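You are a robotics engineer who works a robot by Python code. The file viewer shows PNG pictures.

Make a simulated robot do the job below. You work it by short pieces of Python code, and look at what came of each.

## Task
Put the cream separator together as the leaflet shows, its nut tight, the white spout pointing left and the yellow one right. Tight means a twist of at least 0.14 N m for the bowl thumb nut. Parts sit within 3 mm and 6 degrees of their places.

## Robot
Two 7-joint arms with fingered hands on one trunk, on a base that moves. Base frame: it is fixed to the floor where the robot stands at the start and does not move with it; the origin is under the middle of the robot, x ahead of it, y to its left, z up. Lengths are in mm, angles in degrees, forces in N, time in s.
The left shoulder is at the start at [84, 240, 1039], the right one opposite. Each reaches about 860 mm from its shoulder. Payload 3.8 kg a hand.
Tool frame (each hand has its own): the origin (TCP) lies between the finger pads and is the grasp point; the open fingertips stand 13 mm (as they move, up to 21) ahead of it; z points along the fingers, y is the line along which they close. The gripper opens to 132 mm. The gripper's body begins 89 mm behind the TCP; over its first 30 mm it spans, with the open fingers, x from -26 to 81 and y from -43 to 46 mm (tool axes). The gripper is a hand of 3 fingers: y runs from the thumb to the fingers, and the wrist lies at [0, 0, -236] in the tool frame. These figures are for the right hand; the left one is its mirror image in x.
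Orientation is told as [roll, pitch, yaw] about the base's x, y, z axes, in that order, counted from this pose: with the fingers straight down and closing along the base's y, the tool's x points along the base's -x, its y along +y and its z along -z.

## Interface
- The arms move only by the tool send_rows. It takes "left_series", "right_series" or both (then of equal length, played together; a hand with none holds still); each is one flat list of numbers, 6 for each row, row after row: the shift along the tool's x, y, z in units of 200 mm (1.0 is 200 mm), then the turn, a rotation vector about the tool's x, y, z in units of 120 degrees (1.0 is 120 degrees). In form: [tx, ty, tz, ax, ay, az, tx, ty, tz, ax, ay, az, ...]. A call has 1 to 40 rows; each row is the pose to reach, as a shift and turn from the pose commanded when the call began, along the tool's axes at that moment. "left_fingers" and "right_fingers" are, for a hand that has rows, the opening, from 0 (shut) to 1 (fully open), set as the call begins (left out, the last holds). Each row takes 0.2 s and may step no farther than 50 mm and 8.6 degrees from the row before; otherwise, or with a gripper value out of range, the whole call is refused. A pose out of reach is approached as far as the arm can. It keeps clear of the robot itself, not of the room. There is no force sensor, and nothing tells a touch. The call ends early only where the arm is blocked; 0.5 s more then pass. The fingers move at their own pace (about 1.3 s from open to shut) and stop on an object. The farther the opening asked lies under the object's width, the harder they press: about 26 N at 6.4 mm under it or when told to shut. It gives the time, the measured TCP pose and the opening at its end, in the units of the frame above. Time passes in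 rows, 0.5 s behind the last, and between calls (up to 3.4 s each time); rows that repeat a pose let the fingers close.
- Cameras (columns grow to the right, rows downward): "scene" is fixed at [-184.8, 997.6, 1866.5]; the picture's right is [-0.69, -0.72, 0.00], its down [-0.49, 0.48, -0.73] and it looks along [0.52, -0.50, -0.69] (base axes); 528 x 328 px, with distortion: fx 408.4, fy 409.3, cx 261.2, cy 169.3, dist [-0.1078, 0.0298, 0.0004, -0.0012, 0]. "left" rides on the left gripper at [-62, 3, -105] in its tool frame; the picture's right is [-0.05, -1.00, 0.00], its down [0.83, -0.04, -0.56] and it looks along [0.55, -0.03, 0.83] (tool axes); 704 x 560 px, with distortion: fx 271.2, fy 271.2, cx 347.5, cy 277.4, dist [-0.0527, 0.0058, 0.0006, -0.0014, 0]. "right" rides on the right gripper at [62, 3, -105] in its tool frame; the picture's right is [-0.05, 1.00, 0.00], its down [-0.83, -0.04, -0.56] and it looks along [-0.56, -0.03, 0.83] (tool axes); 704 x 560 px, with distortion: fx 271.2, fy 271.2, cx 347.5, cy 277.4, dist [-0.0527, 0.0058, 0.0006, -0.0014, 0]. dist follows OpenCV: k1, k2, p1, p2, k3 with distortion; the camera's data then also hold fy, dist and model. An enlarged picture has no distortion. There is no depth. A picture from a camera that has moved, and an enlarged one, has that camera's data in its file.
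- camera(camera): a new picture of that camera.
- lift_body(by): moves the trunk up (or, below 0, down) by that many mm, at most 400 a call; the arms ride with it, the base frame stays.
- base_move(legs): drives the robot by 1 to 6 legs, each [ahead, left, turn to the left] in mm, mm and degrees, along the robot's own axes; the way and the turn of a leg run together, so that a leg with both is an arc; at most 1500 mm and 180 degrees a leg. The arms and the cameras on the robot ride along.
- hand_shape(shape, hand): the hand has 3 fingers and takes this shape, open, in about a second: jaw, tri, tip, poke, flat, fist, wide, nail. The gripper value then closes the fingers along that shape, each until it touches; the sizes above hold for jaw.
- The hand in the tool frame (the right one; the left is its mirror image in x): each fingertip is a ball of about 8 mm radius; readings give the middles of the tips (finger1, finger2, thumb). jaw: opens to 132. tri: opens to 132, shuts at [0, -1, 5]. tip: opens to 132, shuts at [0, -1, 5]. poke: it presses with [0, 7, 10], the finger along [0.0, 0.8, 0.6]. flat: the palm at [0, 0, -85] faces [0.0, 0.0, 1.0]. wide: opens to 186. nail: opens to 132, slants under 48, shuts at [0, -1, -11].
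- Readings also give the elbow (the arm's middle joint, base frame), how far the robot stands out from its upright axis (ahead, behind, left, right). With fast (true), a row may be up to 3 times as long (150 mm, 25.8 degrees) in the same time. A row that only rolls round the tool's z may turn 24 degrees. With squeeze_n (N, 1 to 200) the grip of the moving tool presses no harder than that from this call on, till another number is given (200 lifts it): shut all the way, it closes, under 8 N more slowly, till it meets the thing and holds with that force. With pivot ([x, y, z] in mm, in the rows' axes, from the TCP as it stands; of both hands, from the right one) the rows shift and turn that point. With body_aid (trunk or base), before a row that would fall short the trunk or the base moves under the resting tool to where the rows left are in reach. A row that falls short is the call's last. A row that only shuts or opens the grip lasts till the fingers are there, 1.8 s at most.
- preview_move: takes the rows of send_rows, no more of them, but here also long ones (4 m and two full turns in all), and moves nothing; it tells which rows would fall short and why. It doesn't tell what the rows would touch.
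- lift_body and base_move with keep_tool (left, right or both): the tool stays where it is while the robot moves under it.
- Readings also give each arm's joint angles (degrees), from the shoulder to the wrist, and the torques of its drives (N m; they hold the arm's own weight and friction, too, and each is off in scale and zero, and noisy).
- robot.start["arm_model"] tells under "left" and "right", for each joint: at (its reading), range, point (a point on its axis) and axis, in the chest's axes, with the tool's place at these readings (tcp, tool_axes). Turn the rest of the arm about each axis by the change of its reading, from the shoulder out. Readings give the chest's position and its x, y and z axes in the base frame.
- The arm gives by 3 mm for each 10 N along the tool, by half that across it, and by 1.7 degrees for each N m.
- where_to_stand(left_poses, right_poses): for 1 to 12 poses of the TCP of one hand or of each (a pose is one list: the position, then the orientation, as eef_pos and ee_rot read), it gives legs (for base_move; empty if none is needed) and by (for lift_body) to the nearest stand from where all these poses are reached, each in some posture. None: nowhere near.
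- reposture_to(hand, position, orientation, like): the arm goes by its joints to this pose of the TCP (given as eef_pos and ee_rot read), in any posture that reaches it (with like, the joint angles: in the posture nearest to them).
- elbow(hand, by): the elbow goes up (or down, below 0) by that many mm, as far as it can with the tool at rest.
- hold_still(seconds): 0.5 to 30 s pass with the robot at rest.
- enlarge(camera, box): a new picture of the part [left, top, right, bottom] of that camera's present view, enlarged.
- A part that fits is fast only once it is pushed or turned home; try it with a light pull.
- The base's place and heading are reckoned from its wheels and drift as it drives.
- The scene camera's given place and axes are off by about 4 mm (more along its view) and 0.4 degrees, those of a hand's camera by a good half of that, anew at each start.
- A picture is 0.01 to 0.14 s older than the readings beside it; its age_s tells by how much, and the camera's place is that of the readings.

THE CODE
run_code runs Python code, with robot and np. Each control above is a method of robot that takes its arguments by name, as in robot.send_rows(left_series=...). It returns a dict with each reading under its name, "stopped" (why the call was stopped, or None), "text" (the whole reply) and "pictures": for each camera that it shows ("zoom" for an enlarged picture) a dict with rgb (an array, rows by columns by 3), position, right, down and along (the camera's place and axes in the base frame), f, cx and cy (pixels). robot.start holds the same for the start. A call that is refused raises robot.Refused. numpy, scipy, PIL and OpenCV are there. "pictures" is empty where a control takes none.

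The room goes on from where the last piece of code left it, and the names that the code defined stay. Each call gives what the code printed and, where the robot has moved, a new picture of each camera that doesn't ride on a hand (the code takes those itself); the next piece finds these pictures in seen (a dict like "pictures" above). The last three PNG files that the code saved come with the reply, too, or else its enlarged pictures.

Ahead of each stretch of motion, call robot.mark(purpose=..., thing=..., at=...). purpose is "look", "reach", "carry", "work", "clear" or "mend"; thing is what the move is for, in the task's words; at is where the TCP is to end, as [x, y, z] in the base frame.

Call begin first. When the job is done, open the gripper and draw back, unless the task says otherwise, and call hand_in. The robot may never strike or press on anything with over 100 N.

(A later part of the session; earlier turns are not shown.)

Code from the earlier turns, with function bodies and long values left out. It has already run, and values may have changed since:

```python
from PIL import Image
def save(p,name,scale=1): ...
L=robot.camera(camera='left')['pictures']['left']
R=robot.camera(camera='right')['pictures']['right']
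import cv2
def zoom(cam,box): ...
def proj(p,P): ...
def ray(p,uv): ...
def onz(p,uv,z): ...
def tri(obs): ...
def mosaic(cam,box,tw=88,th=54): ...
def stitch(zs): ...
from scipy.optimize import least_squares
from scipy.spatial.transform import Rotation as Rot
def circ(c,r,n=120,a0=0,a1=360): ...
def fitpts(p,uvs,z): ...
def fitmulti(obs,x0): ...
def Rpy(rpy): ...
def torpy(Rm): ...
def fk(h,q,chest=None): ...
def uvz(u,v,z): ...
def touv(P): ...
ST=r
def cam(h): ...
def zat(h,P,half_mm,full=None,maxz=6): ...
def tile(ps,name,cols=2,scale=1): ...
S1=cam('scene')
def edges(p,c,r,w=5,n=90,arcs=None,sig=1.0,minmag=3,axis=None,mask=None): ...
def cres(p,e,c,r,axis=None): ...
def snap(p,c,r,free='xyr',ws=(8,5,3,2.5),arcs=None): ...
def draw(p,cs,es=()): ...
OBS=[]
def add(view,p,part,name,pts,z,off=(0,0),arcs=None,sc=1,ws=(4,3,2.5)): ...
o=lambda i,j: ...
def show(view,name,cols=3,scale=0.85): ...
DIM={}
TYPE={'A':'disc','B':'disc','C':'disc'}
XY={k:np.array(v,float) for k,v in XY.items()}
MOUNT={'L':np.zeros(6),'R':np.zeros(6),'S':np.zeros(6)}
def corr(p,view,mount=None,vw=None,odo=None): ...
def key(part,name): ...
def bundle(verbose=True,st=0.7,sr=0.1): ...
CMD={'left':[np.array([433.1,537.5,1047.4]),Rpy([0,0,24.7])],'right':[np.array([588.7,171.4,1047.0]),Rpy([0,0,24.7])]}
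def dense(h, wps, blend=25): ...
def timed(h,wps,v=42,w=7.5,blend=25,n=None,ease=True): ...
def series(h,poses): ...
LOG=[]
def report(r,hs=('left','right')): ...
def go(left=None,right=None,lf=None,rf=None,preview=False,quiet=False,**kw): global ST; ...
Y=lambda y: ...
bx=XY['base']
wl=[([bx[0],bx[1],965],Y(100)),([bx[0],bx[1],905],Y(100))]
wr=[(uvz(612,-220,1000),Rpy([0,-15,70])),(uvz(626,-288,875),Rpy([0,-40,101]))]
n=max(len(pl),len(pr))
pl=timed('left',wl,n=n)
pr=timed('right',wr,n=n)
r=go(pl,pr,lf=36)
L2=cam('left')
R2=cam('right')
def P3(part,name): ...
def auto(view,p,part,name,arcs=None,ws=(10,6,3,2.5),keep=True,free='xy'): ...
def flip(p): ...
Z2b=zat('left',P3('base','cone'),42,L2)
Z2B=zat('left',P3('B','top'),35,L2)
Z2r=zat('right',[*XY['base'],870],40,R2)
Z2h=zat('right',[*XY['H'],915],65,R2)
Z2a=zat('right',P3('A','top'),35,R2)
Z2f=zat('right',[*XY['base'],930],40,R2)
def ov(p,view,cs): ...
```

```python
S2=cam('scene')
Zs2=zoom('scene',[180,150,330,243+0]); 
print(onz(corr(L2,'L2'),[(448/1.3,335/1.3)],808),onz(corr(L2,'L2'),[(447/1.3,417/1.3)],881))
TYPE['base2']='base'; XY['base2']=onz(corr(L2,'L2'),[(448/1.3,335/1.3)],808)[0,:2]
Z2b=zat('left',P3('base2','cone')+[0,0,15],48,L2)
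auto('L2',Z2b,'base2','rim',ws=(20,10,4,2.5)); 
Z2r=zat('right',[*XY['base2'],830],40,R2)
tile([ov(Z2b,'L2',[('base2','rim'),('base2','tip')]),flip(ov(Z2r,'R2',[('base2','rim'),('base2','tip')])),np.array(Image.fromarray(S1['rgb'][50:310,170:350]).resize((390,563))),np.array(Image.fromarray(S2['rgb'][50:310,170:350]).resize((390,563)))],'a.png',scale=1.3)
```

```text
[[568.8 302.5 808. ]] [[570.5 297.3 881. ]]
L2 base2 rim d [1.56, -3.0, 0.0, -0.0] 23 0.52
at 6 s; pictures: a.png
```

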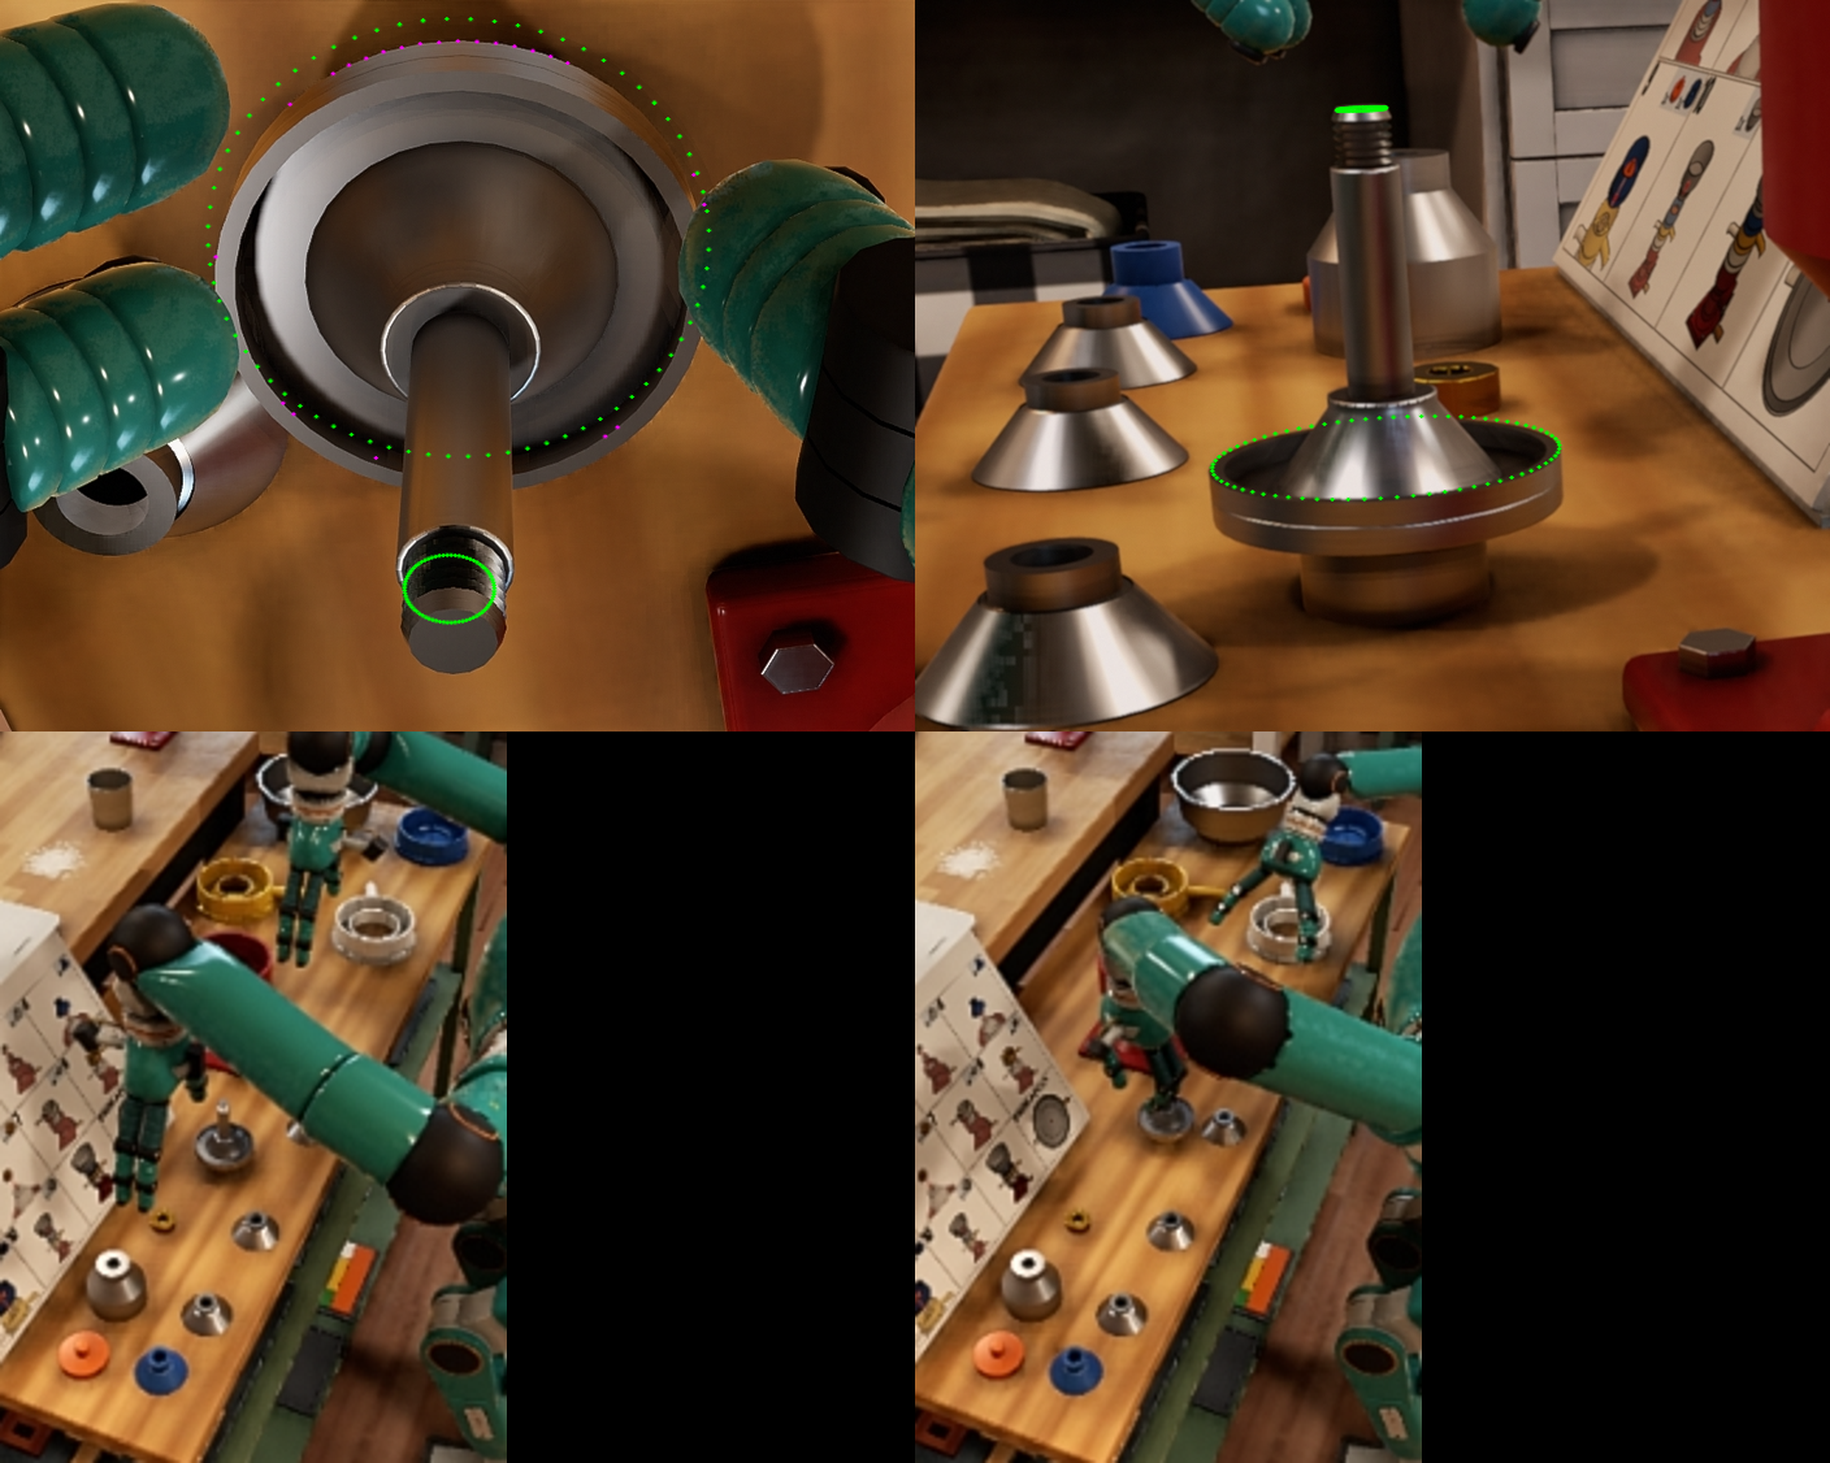

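```python
OBS[:]=[ob for ob in OBS if not(ob[2]=='base2') and not (ob[0]=='L2' and ob[2]=='base') and not (ob[:1]+ob[2:4]==('L0','B','top'))]
add('L2',Z2b,'base2','rim',[(215,285),(300,118),(455,73),(640,150),(560,470),(300,430)],808,sc=1.3)
add('L2',Z2b,'base2','tip',[(408,640),(455,607),(500,640),(455,673)],881,sc=1.3)
add('L2',Z2b,'base2','cone',[(382,350),(460,285),(540,347),(400,392)],822,sc=1.3)
XY['base2']=np.array([571.,297])
def unflip(p,pts,off=(0,0),sc=1):
    H,W=p['rgb'].shape[:2]; q=np.array(pts,float)/sc-np.array(off); return np.c_[W-1-q[:,0],H-1-q[:,1]]
add('R2',Z2r,'base2','rim',unflip(Z2r,[(1209,474),(1260,436),(1480,418),(1561,449),(1500,486),(1340,500)],(704,0),1.3),808)
add('R2',Z2a,'A','top',unflip(Z2a,[(310,1394),(360,1378),(414,1387),(360,1405)],(0,1126)),803)
add('R2',Z2a,'A','bot',unflip(Z2a,[(252,1500),(290,1519),(340,1522),(420,1511),(470,1492),(489,1470)],(0,1126)),779,arcs=[(190,10)])
Z2A=zat('left',P3('A','top'),25,L2)
add('L2',Z2b,'A','top',[(40,505),(110,555),(176,500),(150,457)],802,sc=1.3)
bundle()
tile([ov(Z2b,'L2',[('base2','rim'),('base2','tip'),('A','top')]),flip(ov(Z2r,'R2',[('base2','rim'),('base2','tip'),('B','bot'),('C','top'),('blue','top'),('hood','top')])),flip(ov(Z2a,'R2',[('A','top'),('A','bot')])),flip(ov(Z2h,'R2',[('H','rim')]))],'a.png',scale=1.3)
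```

```text
L2 base2 rim [570.7 295.5 808.   36.9] 67 0.28
L2 base2 tip [570.5 295.3 881.    4.9] 88 0.22
L2 base2 cone [570.7 295.7 822.   11.3] 69 0.23
R2 base2 rim [566.7 311.3 808.   38.2] 62 0.28
R2 A top [516.9 249.5 803.   12.7] 85 0.24
R2 A bot [518.2 247.4 779.   29.9] 43 0.34
L2 A top [521.1 240.3 802.   12.4] 53 0.16
L [0.03, 0.28, -2.2, -0.19, -0.17, -0.1] +- [0.78, 0.96, 1.14, 0.06, 0.08, 0.1]
R [2.19, -2.72, -0.19, 0.01, -0.0, -0.07] +- [0.86, 1.08, 1.23, 0.06, 0.08, 0.09]
L0 [0.23, -0.05, -0.14, 0.01, 0.03, 0.03] +- [0.65, 0.62, 0.51, 0.06, 0.07, 0.09]
L1 [0.05, 0.1, -0.4, -0.05, -0.05, -0.03] +- [0.6, 0.59, 0.49, 0.06, 0.06, 0.06]
L2 [-0.27, -0.01, 0.27, -0.0, -0.02, -0.03] +- [0.63, 0.62, 0.48, 0.06, 0.06, 0.07]
R0 [0.2, 0.12, -0.4, 0.02, 0.03, -0.02] +- [0.65, 0.65, 0.62, 0.07, 0.07, 0.08]
R1 [0.17, -0.14, 0.29, 0.05, -0.01, -0.02] +- [0.6, 0.57, 0.58, 0.06, 0.07, 0.07]
R2 [-0.11, -0.31, 0.09, -0.07, -0.02, 0.02] +- [0.64, 0.59, 0.63, 0.07, 0.08, 0.07]
0 [4.36, -3.0, -0.22] +- [1.49, 1.13, 0.12]
H.in [918.58, 54.86] +- [2.01, 0.38]
H.rim [918.79, 60.15] +- [2.01, 0.41]
H.wash [881.05, 11.74] +- [2.21, 0.09]
base.cone [822.98, 11.41] +- [1.19, 0.03]
base.rim [809.3, 37.03] +- [1.2, 0.09]
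base.tip [882.52, 4.94] +- [1.19, 0.02]
blue.bot [778.61, 29.06] +- [1.21, 0.07]
blue.hole [809.29, 7.74] +- [1.21, 0.03]
blue.top [809.21, 12.51] +- [1.2, 0.04]
disc.bot [778.97, 29.06] +- [1.2, 0.07]
disc.top [803.25, 12.51] +- [1.2, 0.03]
float.knob [808.75, 7.03] +- [33.82, 0.69]
float.top [794.0, 27.27] +- [35.27, 2.67]
hood.bot [778.39, 33.11] +- [1.21, 0.1]
hood.hole [844.44, 7.71] +- [1.19, 0.02]
hood.sh [811.19, 33.05] +- [1.19, 0.08]
hood.top [844.36, 18.0] +- [1.19, 0.04]
nut.top [789.89, 14.45] +- [1.22, 0.08]
A [519.81, 239.13] +- [0.73, 0.68]
B [445.3, 406.66] +- [0.77, 0.69]
C [398.34, 528.98] +- [0.88, 0.82]
H [726.25, 188.39] +- [1.48, 0.79]
base [557.13, 353.89] +- [0.65, 0.6]
base2 [569.78, 294.92] +- [0.67, 0.62]
blue [377.94, 614.65] +- [0.97, 0.95]
float [449.55, 663.33] +- [4.02, 9.51]
hood [485.46, 586.73] +- [0.81, 0.83]
nut [530.89, 479.09] +- [0.7, 0.68]
bad [('L1', 'nut', 'top', 0.78), ('L1', 'float', 'top', 1.2), ('R1', 'nut', 'top', 1.24)]
at 6 s; pictures: a.png
```

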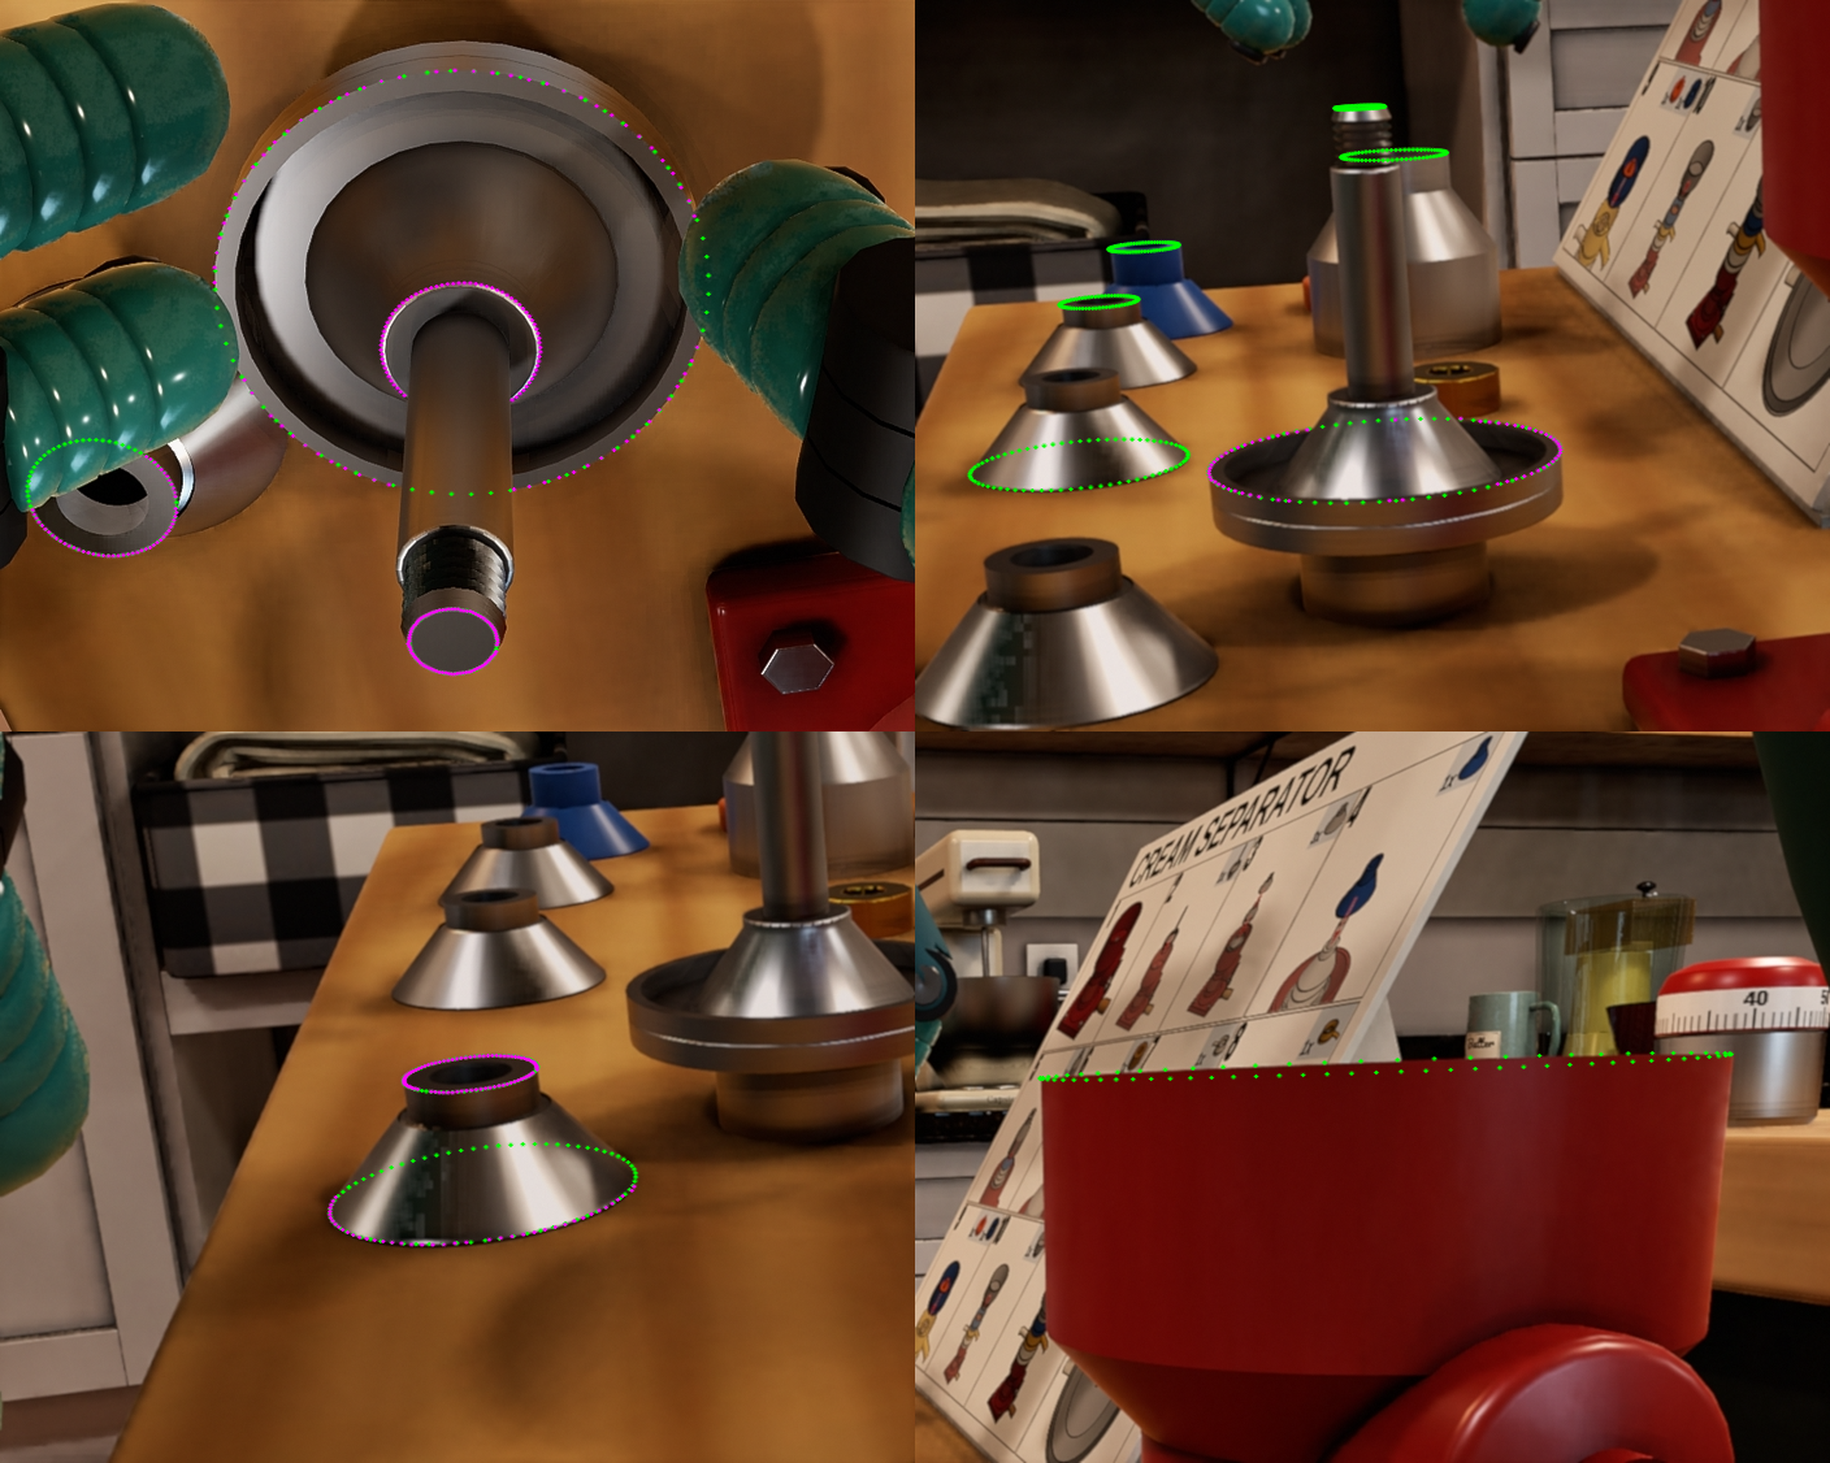

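```python
bx=XY['base2']
robot.mark(purpose='reach',thing='bowl base',at=[float(bx[0]),float(bx[1]),864])
r=go(timed('left',[([bx[0]-2,bx[1]+10,885],Y(100)),([bx[0],bx[1],864],Y(100))],v=30,blend=12))
L3=cam('left'); Z3b=zat('left',P3('base2','cone')+[0,0,25],45,L3); Z3r=zat('right',[*XY['base2'],860],40,R2)
def held(p,view,h,cs,P,ws=(14,8,4,2.5),free='xyz'):
    pass
auto('L3',Z3b,'base2','rim',ws=(14,8,4,2.5)); auto('L3',Z3b,'base2','cone',ws=(10,6,4,2.5)); 
Z3t=zat('left',P3('base2','tip'),12,L3); auto('L3',Z3t,'base2','tip',ws=(25,12,4,2.5))
tile([L3,ov(Z3b,'L3',[('base2','rim'),('base2','tip')]),ov(Z3t,'L3',[('base2','tip')]),flip(Z3r)],'a.png',scale=1.1)
```

```text
left pos [568.9 295.  864.2] rot [0.0, 0.1, 99.8] meas-cmd [-0.9  0.1  0.2] [-0.1, -0.02, -0.2] w 36.8 tips [[-12.7, 26.4, 5.0], [12.5, 26.4, 4.8], [0.3, -27.1, 3.9]] 
   q [-30.3, 147.0, 65.6, 119.5, -66.9, 67.1, 55.6] tq [9.34, -1.09, 5.37, -0.59, -0.03, 0.03, -0.18] elbow [352.6, 474.9, 1209.5]
t 7.2 stopped None chest [308.0, 6.4, 1050.0]
L3 base2 rim d [1.2, -1.92, 0.0, -0.17] 17 0.51
L3 base2 cone d [1.2, -5.38, 0.0, -0.12] 63 0.19
L3 base2 tip d [0.42, 0.62, 0.0, -0.06] 27 0.52
at 7 s; pictures: scene, a.png
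```

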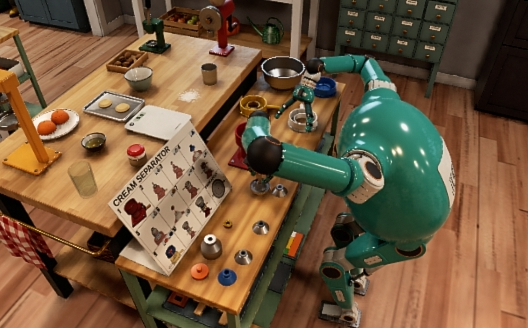

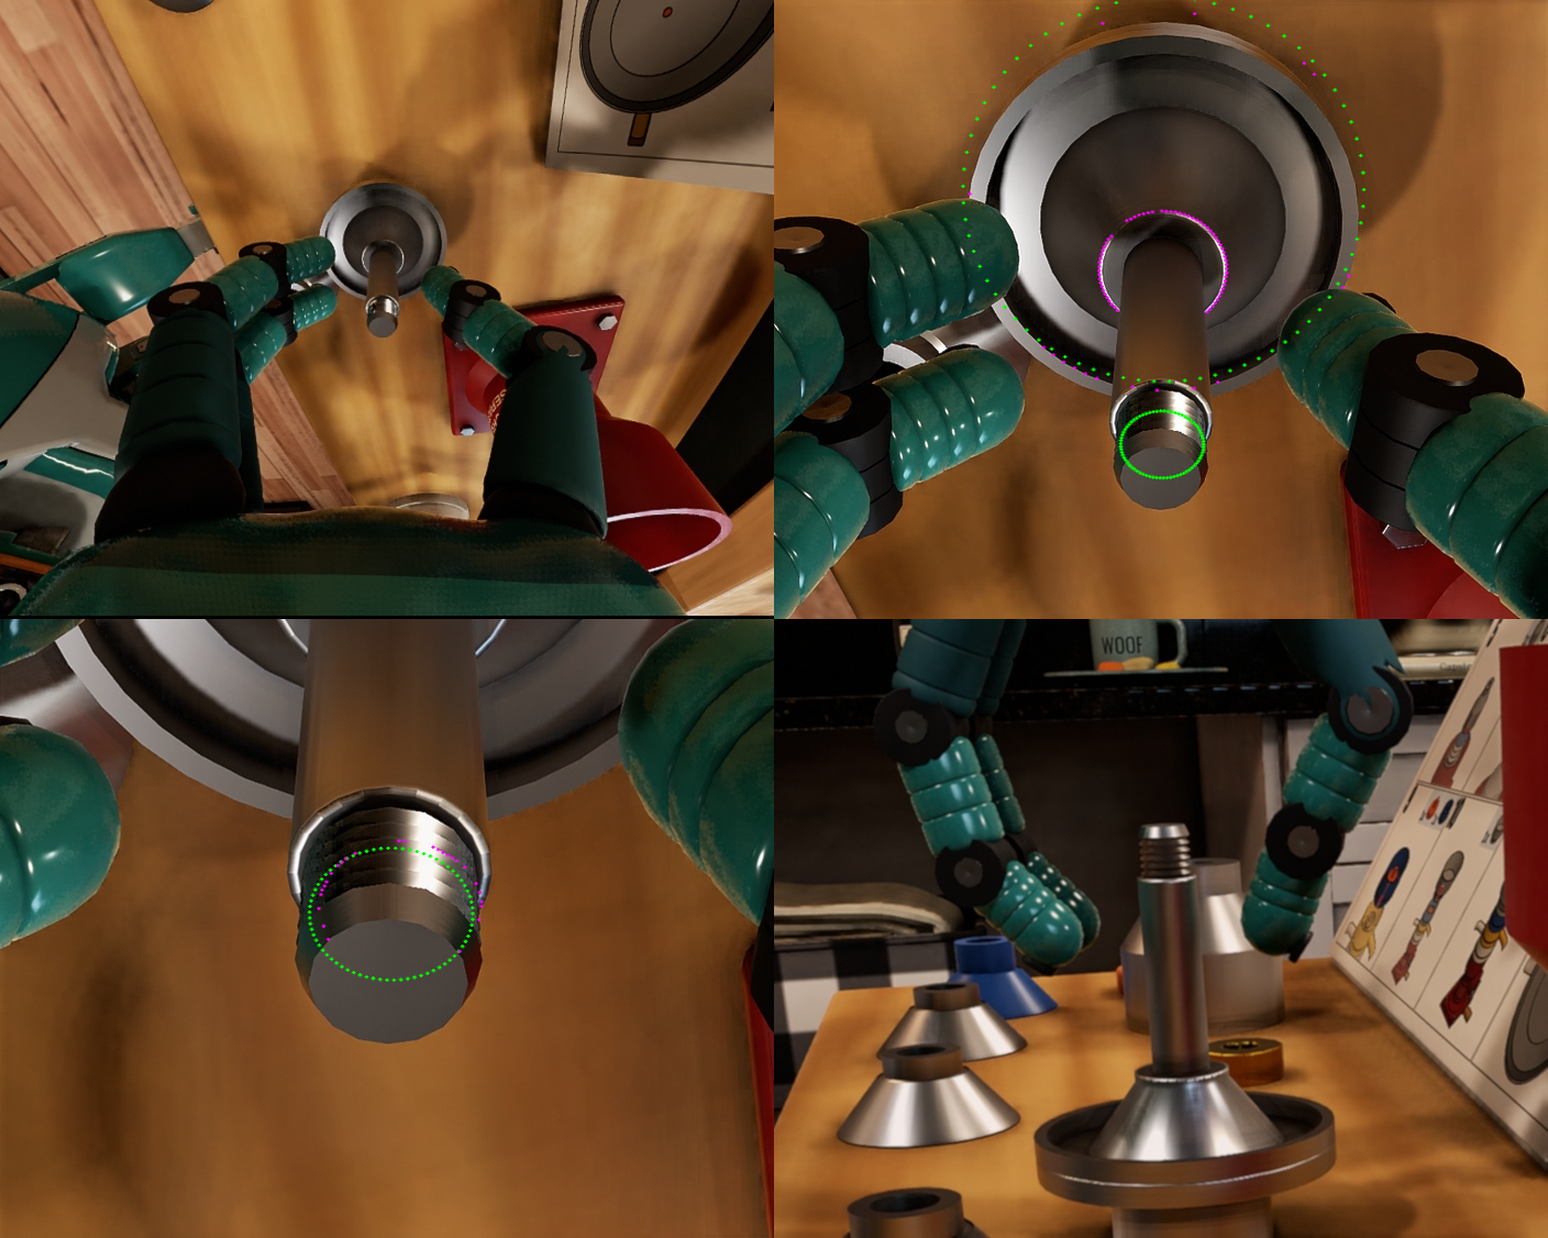

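```python
OBS[:]=[ob for ob in OBS if ob[0]!='L3']
TYPE['base3']='base'; XY['base3']=XY['base2']+[1.2,-5.4]
auto('L3',Z3b,'base3','rim',ws=(6,4,2.5)); auto('L3',Z3b,'base3','cone',ws=(6,4,2.5)); auto('L3',Z3t,'base3','tip',ws=(25,12,4,2.5))
Z3r2=zat('right',[*XY['base2'],830],40,R2)
auto('R2',Z3r2,'base3','rim',ws=(4,2.5),keep=False)
d=np.abs(Z3r2['rgb'].astype(int)-Z2r['rgb'].astype(int)).clip(0,85).astype(np.uint8)*3
Z3B=zat('left',P3('B','top'),35,L3)
tile([flip(Z2r),flip(ov(Z3r2,'R2',[('base3','rim'),('base3','tip')])),flip(d),ov(Z3b,'L3',[('base3','rim'),('base3','tip')])],'a.png',scale=1.1)
print(L3['position'],Z3b['position'],Z3b['age_s'],Z2r['age_s'],Z2r['position'],Z3r2['position'])
```

```text
L3 base3 rim d [-0.02, -0.02, 0.0, -0.27] 69 0.2
L3 base3 cone d [0.0, 0.02, 0.0, -0.12] 62 0.18
L3 base3 tip d [-0.21, 0.34, 0.0, -0.06] 84 0.36
R2 base3 rim d [-0.64, 1.08, 0.0, -0.03] 58 0.21
[555.9 356.  967.5] [555.9 356.  967.5] 0.111 0.106 [ 708.1 -120.9  916.5] [ 708.1 -121.2  916.9]
at 7 s; pictures: a.png
```

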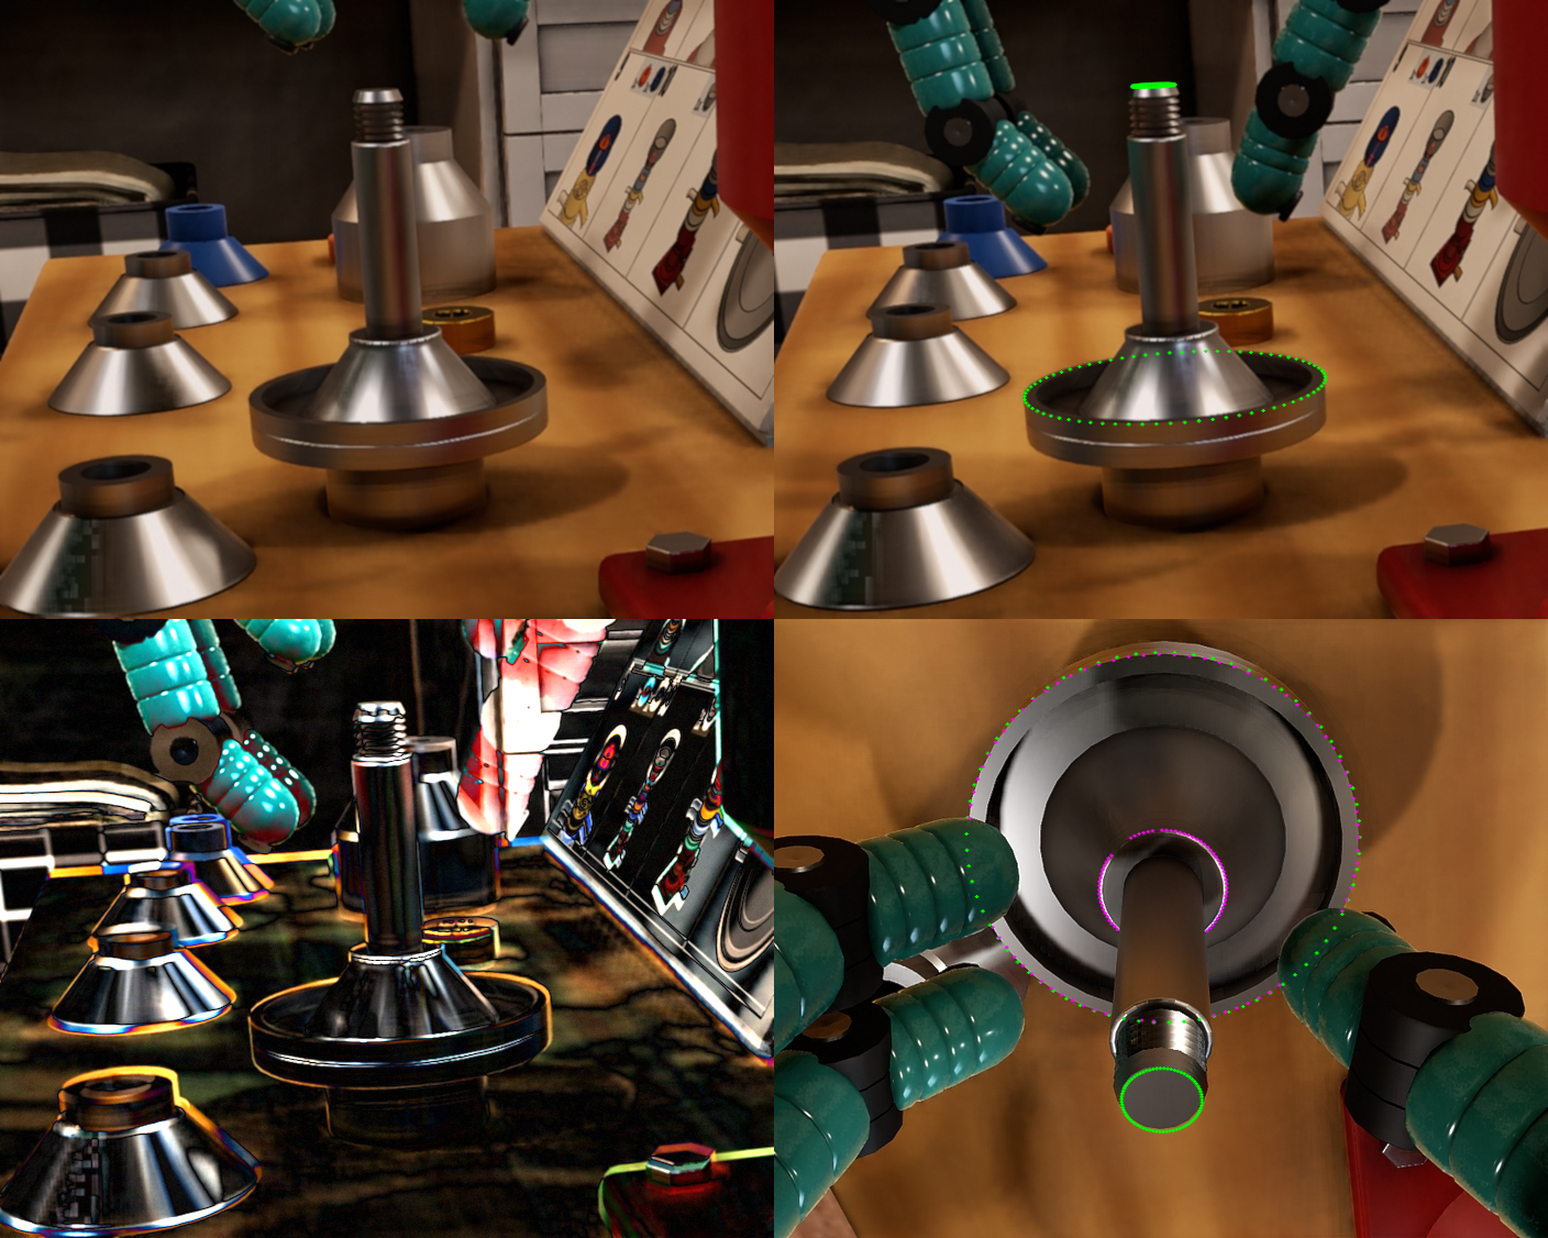

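```python
SAMP={'left':[],'right':[]}
def samp(h,p,s):
    A=Rpy(s[h+'_ee_rot']); SAMP[h].append((A.T@(p['position']-np.array(s[h+'_eef_pos'])),A.T@np.c_[p['right'],p['down'],p['along']]))
samp('left',L,robot.start); samp('right',R,robot.start); samp('left',L3,ST)
R3=cam('right'); samp('right',R3,ST)
print([ (s[0],np.round(s[1][:,2],4).tolist()) for h in SAMP for s in SAMP[h]])
def orth(A): u_,_,vt=np.linalg.svd(A); return u_@vt
def mk(right,along):
    a=np.array(along)/np.linalg.norm(along); r=np.array(right)-a*np.dot(right,a); r/=np.linalg.norm(r); return np.c_[r,np.cross(a,r),a]
CT={'left':(np.array([-62,3,-105.]),mk([-0.0522,-0.9986,0.001],[0.5548,-0.0281,0.8315])),'right':(np.array([62,3,-105.]),mk([-0.0514,0.9987,0.0],[-0.555,-0.0285,0.8314]))}
def intool(p,h):
    t,A=CT[h]; m=MOUNT[h[0].upper()]; q=dict(p)
    A2=A@Rot.from_rotvec(np.radians(m[3:])).as_matrix(); q.update(position=t+A@m[:3],right=A2[:,0],down=A2[:,1],along=A2[:,2]); return q
def incmd(p,h,pose=None):
    q=intool(p,h); P,A=pose if pose is not None else CMD[h]
    q.update(position=P+A@q['position'],right=A@q['right'],down=A@q['down'],along=A@q['along']); return q
def ball(im,q,c,r=8,col=(255,255,0)):
    d=np.array(c,float)-q['position']; D=np.linalg.norm(d); d/=D; e1=np.cross(d,[0.3,0.5,0.81]); e1/=np.linalg.norm(e1); e2=np.cross(d,e1)
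    a=np.linspace(0,2*np.pi,60); rr=r*np.sqrt(1-(r/D)**2)
    for uv in proj(q,q['position']+d*(D-r*r/D)+rr*(np.cos(a)[:,None]*e1+np.sin(a)[:,None]*e2)): cv2.circle(im,(int(uv[0]*16),int(uv[1]*16)),14,col,-1,cv2.LINE_AA,4)
    return im
def fitpart(items,typ,x0,tilt=False):
    # items: (camera, circle name, edges); returns xy and the z offset of the part, and its tilt
    def f(x):
        A=Rot.from_rotvec(np.radians([x[3],x[4],0])).as_matrix() if tilt else np.eye(3); z0=DIM[typ+'.'+items[0][1]][0]
        return np.concatenate([cres(q,e,x[:3]+A@np.array([0,0,DIM[typ+'.'+n][0]-z0]),DIM[typ+'.'+n][1],axis=A) for q,n,e in items])
    s=least_squares(f,np.array(list(x0)+([0,0] if tilt else []),float),loss='cauchy',f_scale=0.7); return s.x,np.median(np.abs(s.fun))
it=[(incmd(ob[1],'left'),ob[3],ob[4]) for ob in OBS if ob[0]=='L3']
x,s=fitpart(it,'base',P3('base3','rim')); print(x,s,x-CMD['left'][0]); print(fitpart(it,'base',P3('base3','rim'),True))
im=np.ascontiguousarray(Z3b['rgb']).copy(); q=intool(Z3b,'left')
for t in ST['left_fingertips']: ball(im,q,t)
im2=np.ascontiguousarray(Z3r['rgb']).copy(); q=corr(Z3r,'R2')
for t in ST['left_fingertips']: ball(im2,q,CMD['left'][0]+CMD['left'][1]@t)
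tile([im,flip(im2)],'a.png',scale=1.35)
```

```text
[(array([ -61.5,    6.1, -104.2]), [0.5551, -0.0279, 0.8312]), (array([ -62.1,    2.4, -103.4]), [0.5543, -0.0295, 0.8318]), (array([  62. ,    4.1, -103. ]), [-0.5572, -0.0289, 0.8299]), (array([  63.3,    3.1, -105.9]), [-0.5535, -0.03, 0.8324])]
[571.2 288.7 809.7] 0.2991978263467815 [  1.4  -6.3 -54.3]
(array([571.3, 288.7, 809.6,   0.1,  -0.1]), np.float64(0.1861181082580941))
at 7 s; pictures: a.png
```

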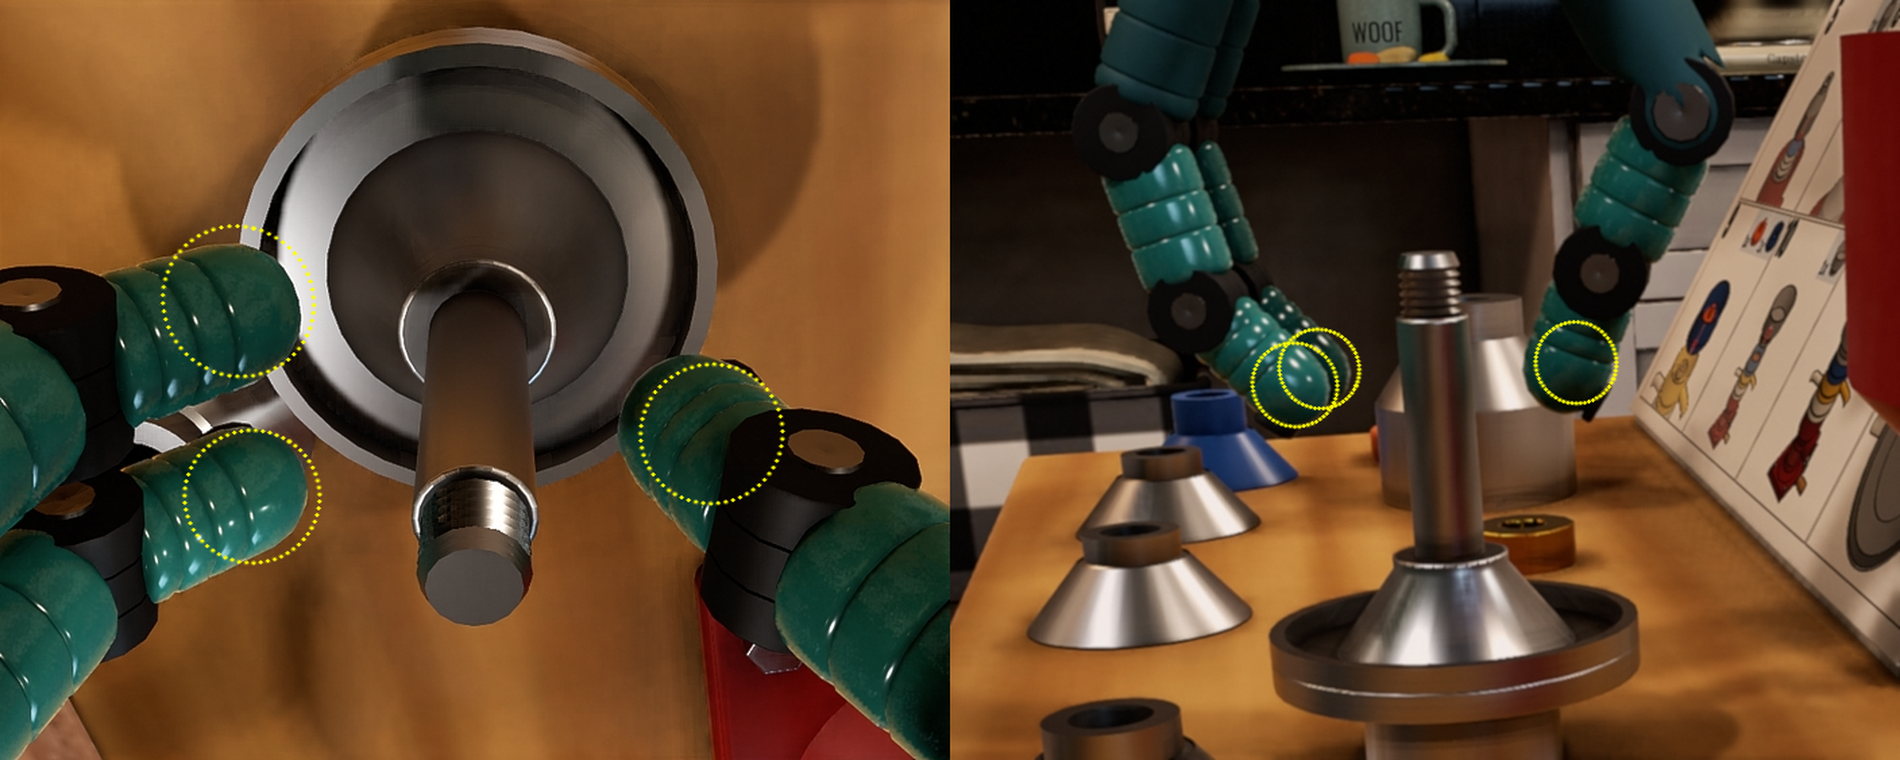

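```python
robot.mark(purpose='reach',thing='bowl base',at=[575.2,289.8,864])
r=go([(np.array([575.2,289.8,864]),Y(100))],quiet=True)
r=go(lf=0,squeeze_n=18)
L4=cam('left'); Z4b=zat('left',P3('base3','cone')+[0,0,25],45,L4); Z4r=zat('right',[*XY['base3'],845],40,R2)
def meas(p,h,typ,names,x0,ws=(14,8,4,2.5),tilt=False,arcs=None,q=None,A0=None):
    q=incmd(p,h) if q is None else q; x=np.array(list(x0)+([0,0] if tilt else []),float); z0=DIM[typ+'.'+names[0]][0]
    for k,w in enumerate(ws):
        A=Rot.from_rotvec(np.radians([x[3],x[4],0])).as_matrix() if tilt else np.eye(3)
        it=[(q,n,edges(q,x[:3]+A@np.array([0,0,DIM[typ+'.'+n][0]-z0]),DIM[typ+'.'+n][1],w,axis=A,arcs=arcs)) for n in names]
        def f(y):
            xx=x.copy(); xx[:len(y)]=y
            A=Rot.from_rotvec(np.radians([xx[3],xx[4],0])).as_matrix() if tilt else np.eye(3)
            return np.concatenate([cres(q,e,xx[:3]+A@np.array([0,0,DIM[typ+'.'+n][0]-z0]),DIM[typ+'.'+n][1],axis=A) for _,n,e in it if len(e)])
        nf=2 if k==0 else 3 if k==1 else len(x)
        s=least_squares(f,x[:nf],loss='cauchy',f_scale=max(0.5,w/6)); x[:nf]=s.x
    A=Rot.from_rotvec(np.radians([x[3],x[4],0])).as_matrix() if tilt else np.eye(3)
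    im=draw(q,[],[i[2] for i in it])
    for n in names:
        for uv in proj(q,x[:3]+(circ([0,0,DIM[typ+'.'+n][0]-z0],DIM[typ+'.'+n][1],48))@A.T): cv2.circle(im,(int(uv[0]*16),int(uv[1]*16)),16,(0,255,0),-1,cv2.LINE_AA,4)
    print(typ,names,'at',np.round(x,2).tolist(),'inliers',int((np.abs(s.fun)<1).sum()),'/',len(s.fun),'in tool',np.round(CMD[h][1].T@(x[:3]-CMD[h][0]),2).tolist())
    return x,im,it
x,im,it=meas(Z4b,'left','base',['rim','cone','tip'],[571.2,288.7,809.7],tilt=True)
tile([im,flip(Z4r)],'a.png',scale=1.35)
```

```text
Traceback (most recent call last):
  File "code23", line 3, in <module>
    r=go(lf=0,squeeze_n=18)
  File "code15", line 41, in go
    a={}; ps={'left':left,'right':right}; n=max(len(p) for p in ps.values() if p is not None)
                                            ~~~^^^^^^^^^^^^^^^^^^^^^^^^^^^^^^^^^^^^^^^^^^^^^^
ValueError: max() iterable argument is empty
at 8 s; pictures: scene
```

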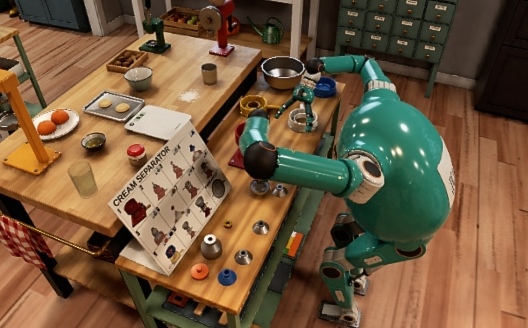

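```python
def grip(h,mm,**kw):
    return go(**{h:[tuple(CMD[h])],h[0]+'f':mm},**kw)
def meas(p,h,typ,names,x0,ws=(14,8,4,2.5),tilt=False,arcs=None,q=None):
    q=incmd(p,h) if q is None else q; x=np.array(list(x0)[:3]+((list(x0)[3:5] or [0,0]) if tilt else []),float); z0=DIM[typ+'.'+names[0]][0]
    def AX(x): return Rot.from_rotvec(np.radians([x[3],x[4],0])).as_matrix() if tilt else np.eye(3)
    def C(x,n): return x[:3]+AX(x)@np.array([0,0,DIM[typ+'.'+n][0]-z0])
    for k,w in enumerate(ws):
        it=[(q,n,edges(q,C(x,n),DIM[typ+'.'+n][1],w,axis=AX(x),arcs=arcs.get(n) if isinstance(arcs,dict) else arcs)) for n in names]
        def f(y):
            xx=x.copy(); xx[:len(y)]=y
            return np.concatenate([cres(q,e,C(xx,n),DIM[typ+'.'+n][1],axis=AX(xx)) for _,n,e in it if len(e)])
        nf=2 if k==0 else 3 if k==1 else len(x)
        s=least_squares(f,x[:nf],loss='cauchy',f_scale=max(0.5,w/6)); x[:nf]=s.x
    im=draw(q,[],[i[2] for i in it])
    for n in names:
        for uv in proj(q,C(x,n)+(circ([0,0,0],DIM[typ+'.'+n][1],48))@AX(x).T): cv2.circle(im,(int(uv[0]*16),int(uv[1]*16)),16,(0,255,0),-1,cv2.LINE_AA,4)
    print(typ,names,'at',np.round(x,2).tolist(),'inliers',int((np.abs(s.fun)<1).sum()),'/',len(s.fun),'in tool',np.round(CMD[h][1].T@(x[:3]-CMD[h][0]),2).tolist())
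    return x,im,it
L4=cam('left'); Z4b=zat('left',P3('base3','cone')+[0,0,25],45,L4)
x,im0,it=meas(Z4b,'left','base',['rim','cone','tip'],[571.2,288.7,809.7],tilt=True)
if np.hypot(x[0]-571.2,x[1]-288.7)<1.2:
    r=grip('left',0,squeeze_n=18)
    L4=cam('left'); Z4b=zat('left',P3('base3','cone')+[0,0,25],45,L4); Z4r=zat('right',[*XY['base3'],845],40,R2)
    x,im,it=meas(Z4b,'left','base',['rim','cone','tip'],x,tilt=True)
    tile([im,flip(Z4r)],'a.png',scale=1.35)
else: tile([im0],'a.png')
```

```text
base ['rim', 'cone', 'tip'] at [570.45, 287.81, 810.36, 0.11, -0.16] inliers 210 / 220 in tool [1.14, 5.02, 53.64]
left pos [575.  291.5 864. ] rot [0.1, 0.1, 99.8] meas-cmd [-0.2  1.7  0. ] [-0.12, 0.08, -0.2] w 1.8 tips [[-12.1, 7.1, 4.5], [11.6, 9.6, 6.0], [-0.1, -9.2, 4.5]] 
   q [-36.2, 146.7, 73.0, 118.3, -69.4, 70.9, 57.3] tq [10.27, -1.72, 6.39, -0.33, 0.02, 0.18, -0.16] elbow [363.6, 483.9, 1187.3]
t 9.8 stopped None chest [308.1, 6.4, 1048.8]
base ['rim', 'cone', 'tip'] at [570.34, 287.92, 810.95, 0.42, -0.53] inliers 181 / 193 in tool [1.0, 5.11, 53.05]
at 10 s; pictures: scene, a.png
```

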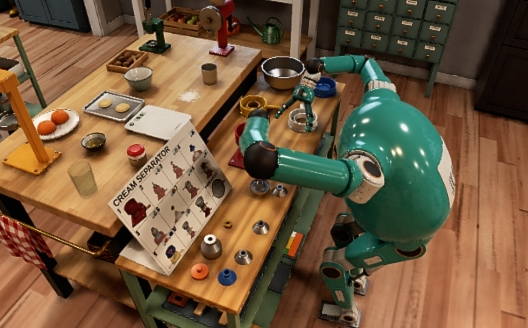

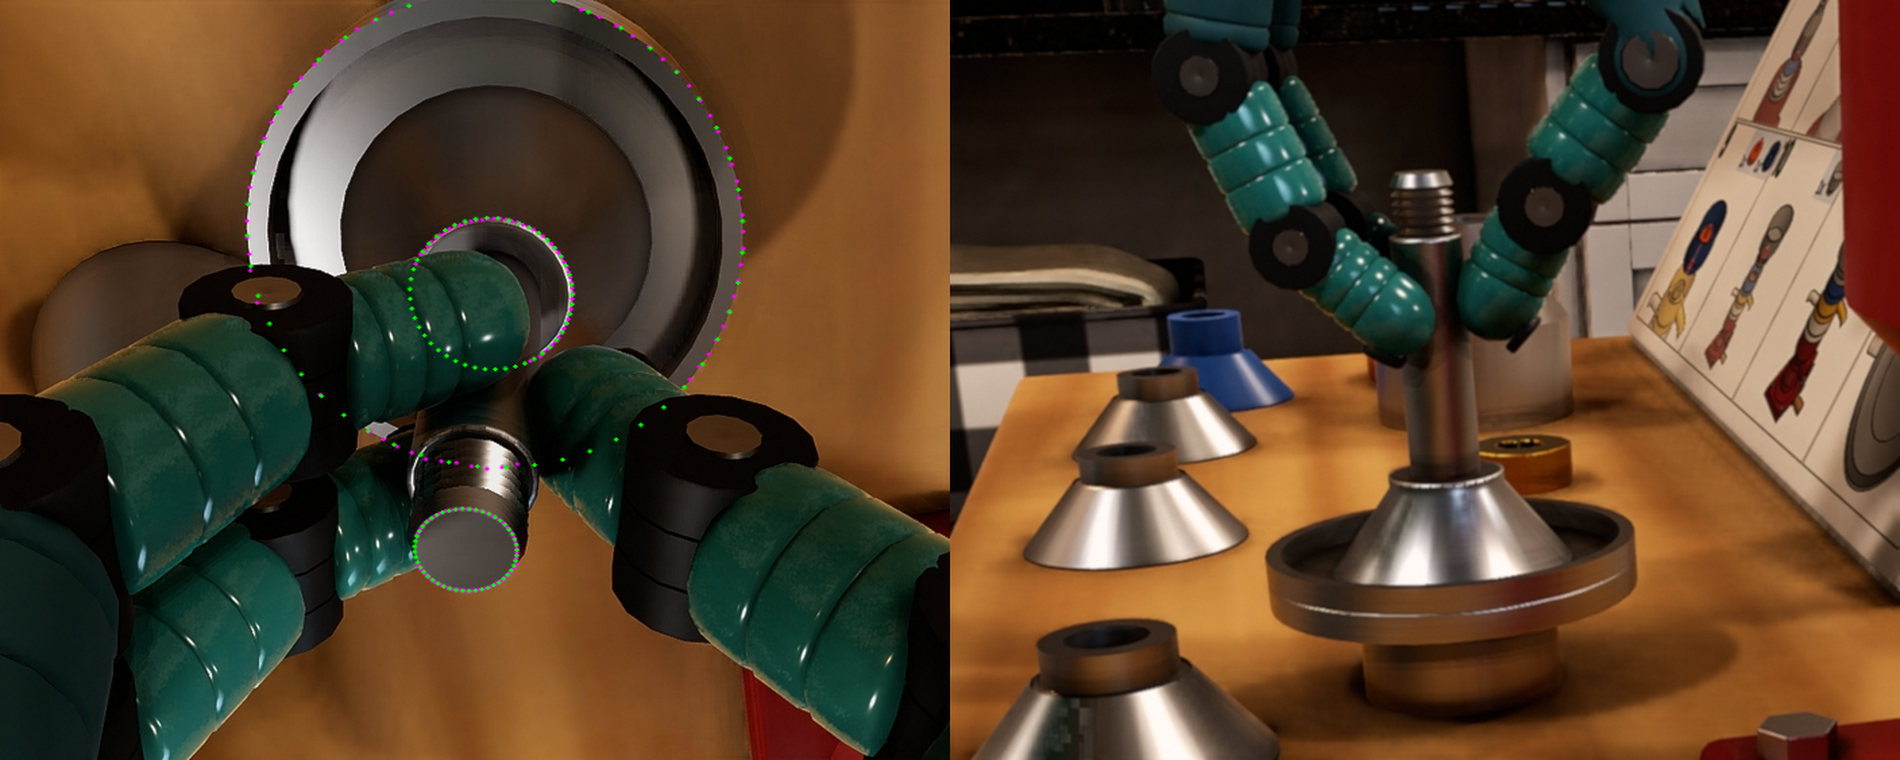

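```python
HX=XY['H']
robot.mark(purpose='carry',thing='bowl base',at=[float(HX[0]),float(HX[1]),966])
P0=CMD['left'][0].copy()
r=go([(P0+[0,0,4],Y(100)),(P0+[0,0,12],Y(100))])
L4=cam('left'); Z4b=zat('left',x[:3]+[0,0,45],45,L4); Z4r=zat('right',[*XY['base3'],845],40,R2)
x2,im,it=meas(Z4b,'left','base',['rim','cone','tip'],x[:3]+[0,0,12],tilt=True)
tile([im,flip(Z4r)],'a.png',scale=1.35)
```

```text
left pos [574.5 292.  876. ] rot [0.0, 0.1, 99.8] meas-cmd [-0.7  2.2  0. ] [-0.1, -0.02, -0.2] w 1.6 tips [[-12.1, 7.1, 4.5], [11.6, 9.6, 6.0], [-0.1, -9.2, 4.5]] 
   q [-34.8, 146.2, 73.5, 118.0, -67.9, 72.3, 56.6] tq [10.47, -1.98, 6.73, -0.25, 0.05, 0.16, -0.16] elbow [359.1, 481.3, 1193.0]
t 10.7 stopped None chest [308.3, 6.5, 1048.8]
base ['rim', 'cone', 'tip'] at [569.07, 285.79, 821.83, -0.62, 0.02] inliers 120 / 154 in tool [2.89, 6.73, 54.17]
at 11 s; pictures: scene, a.png
```

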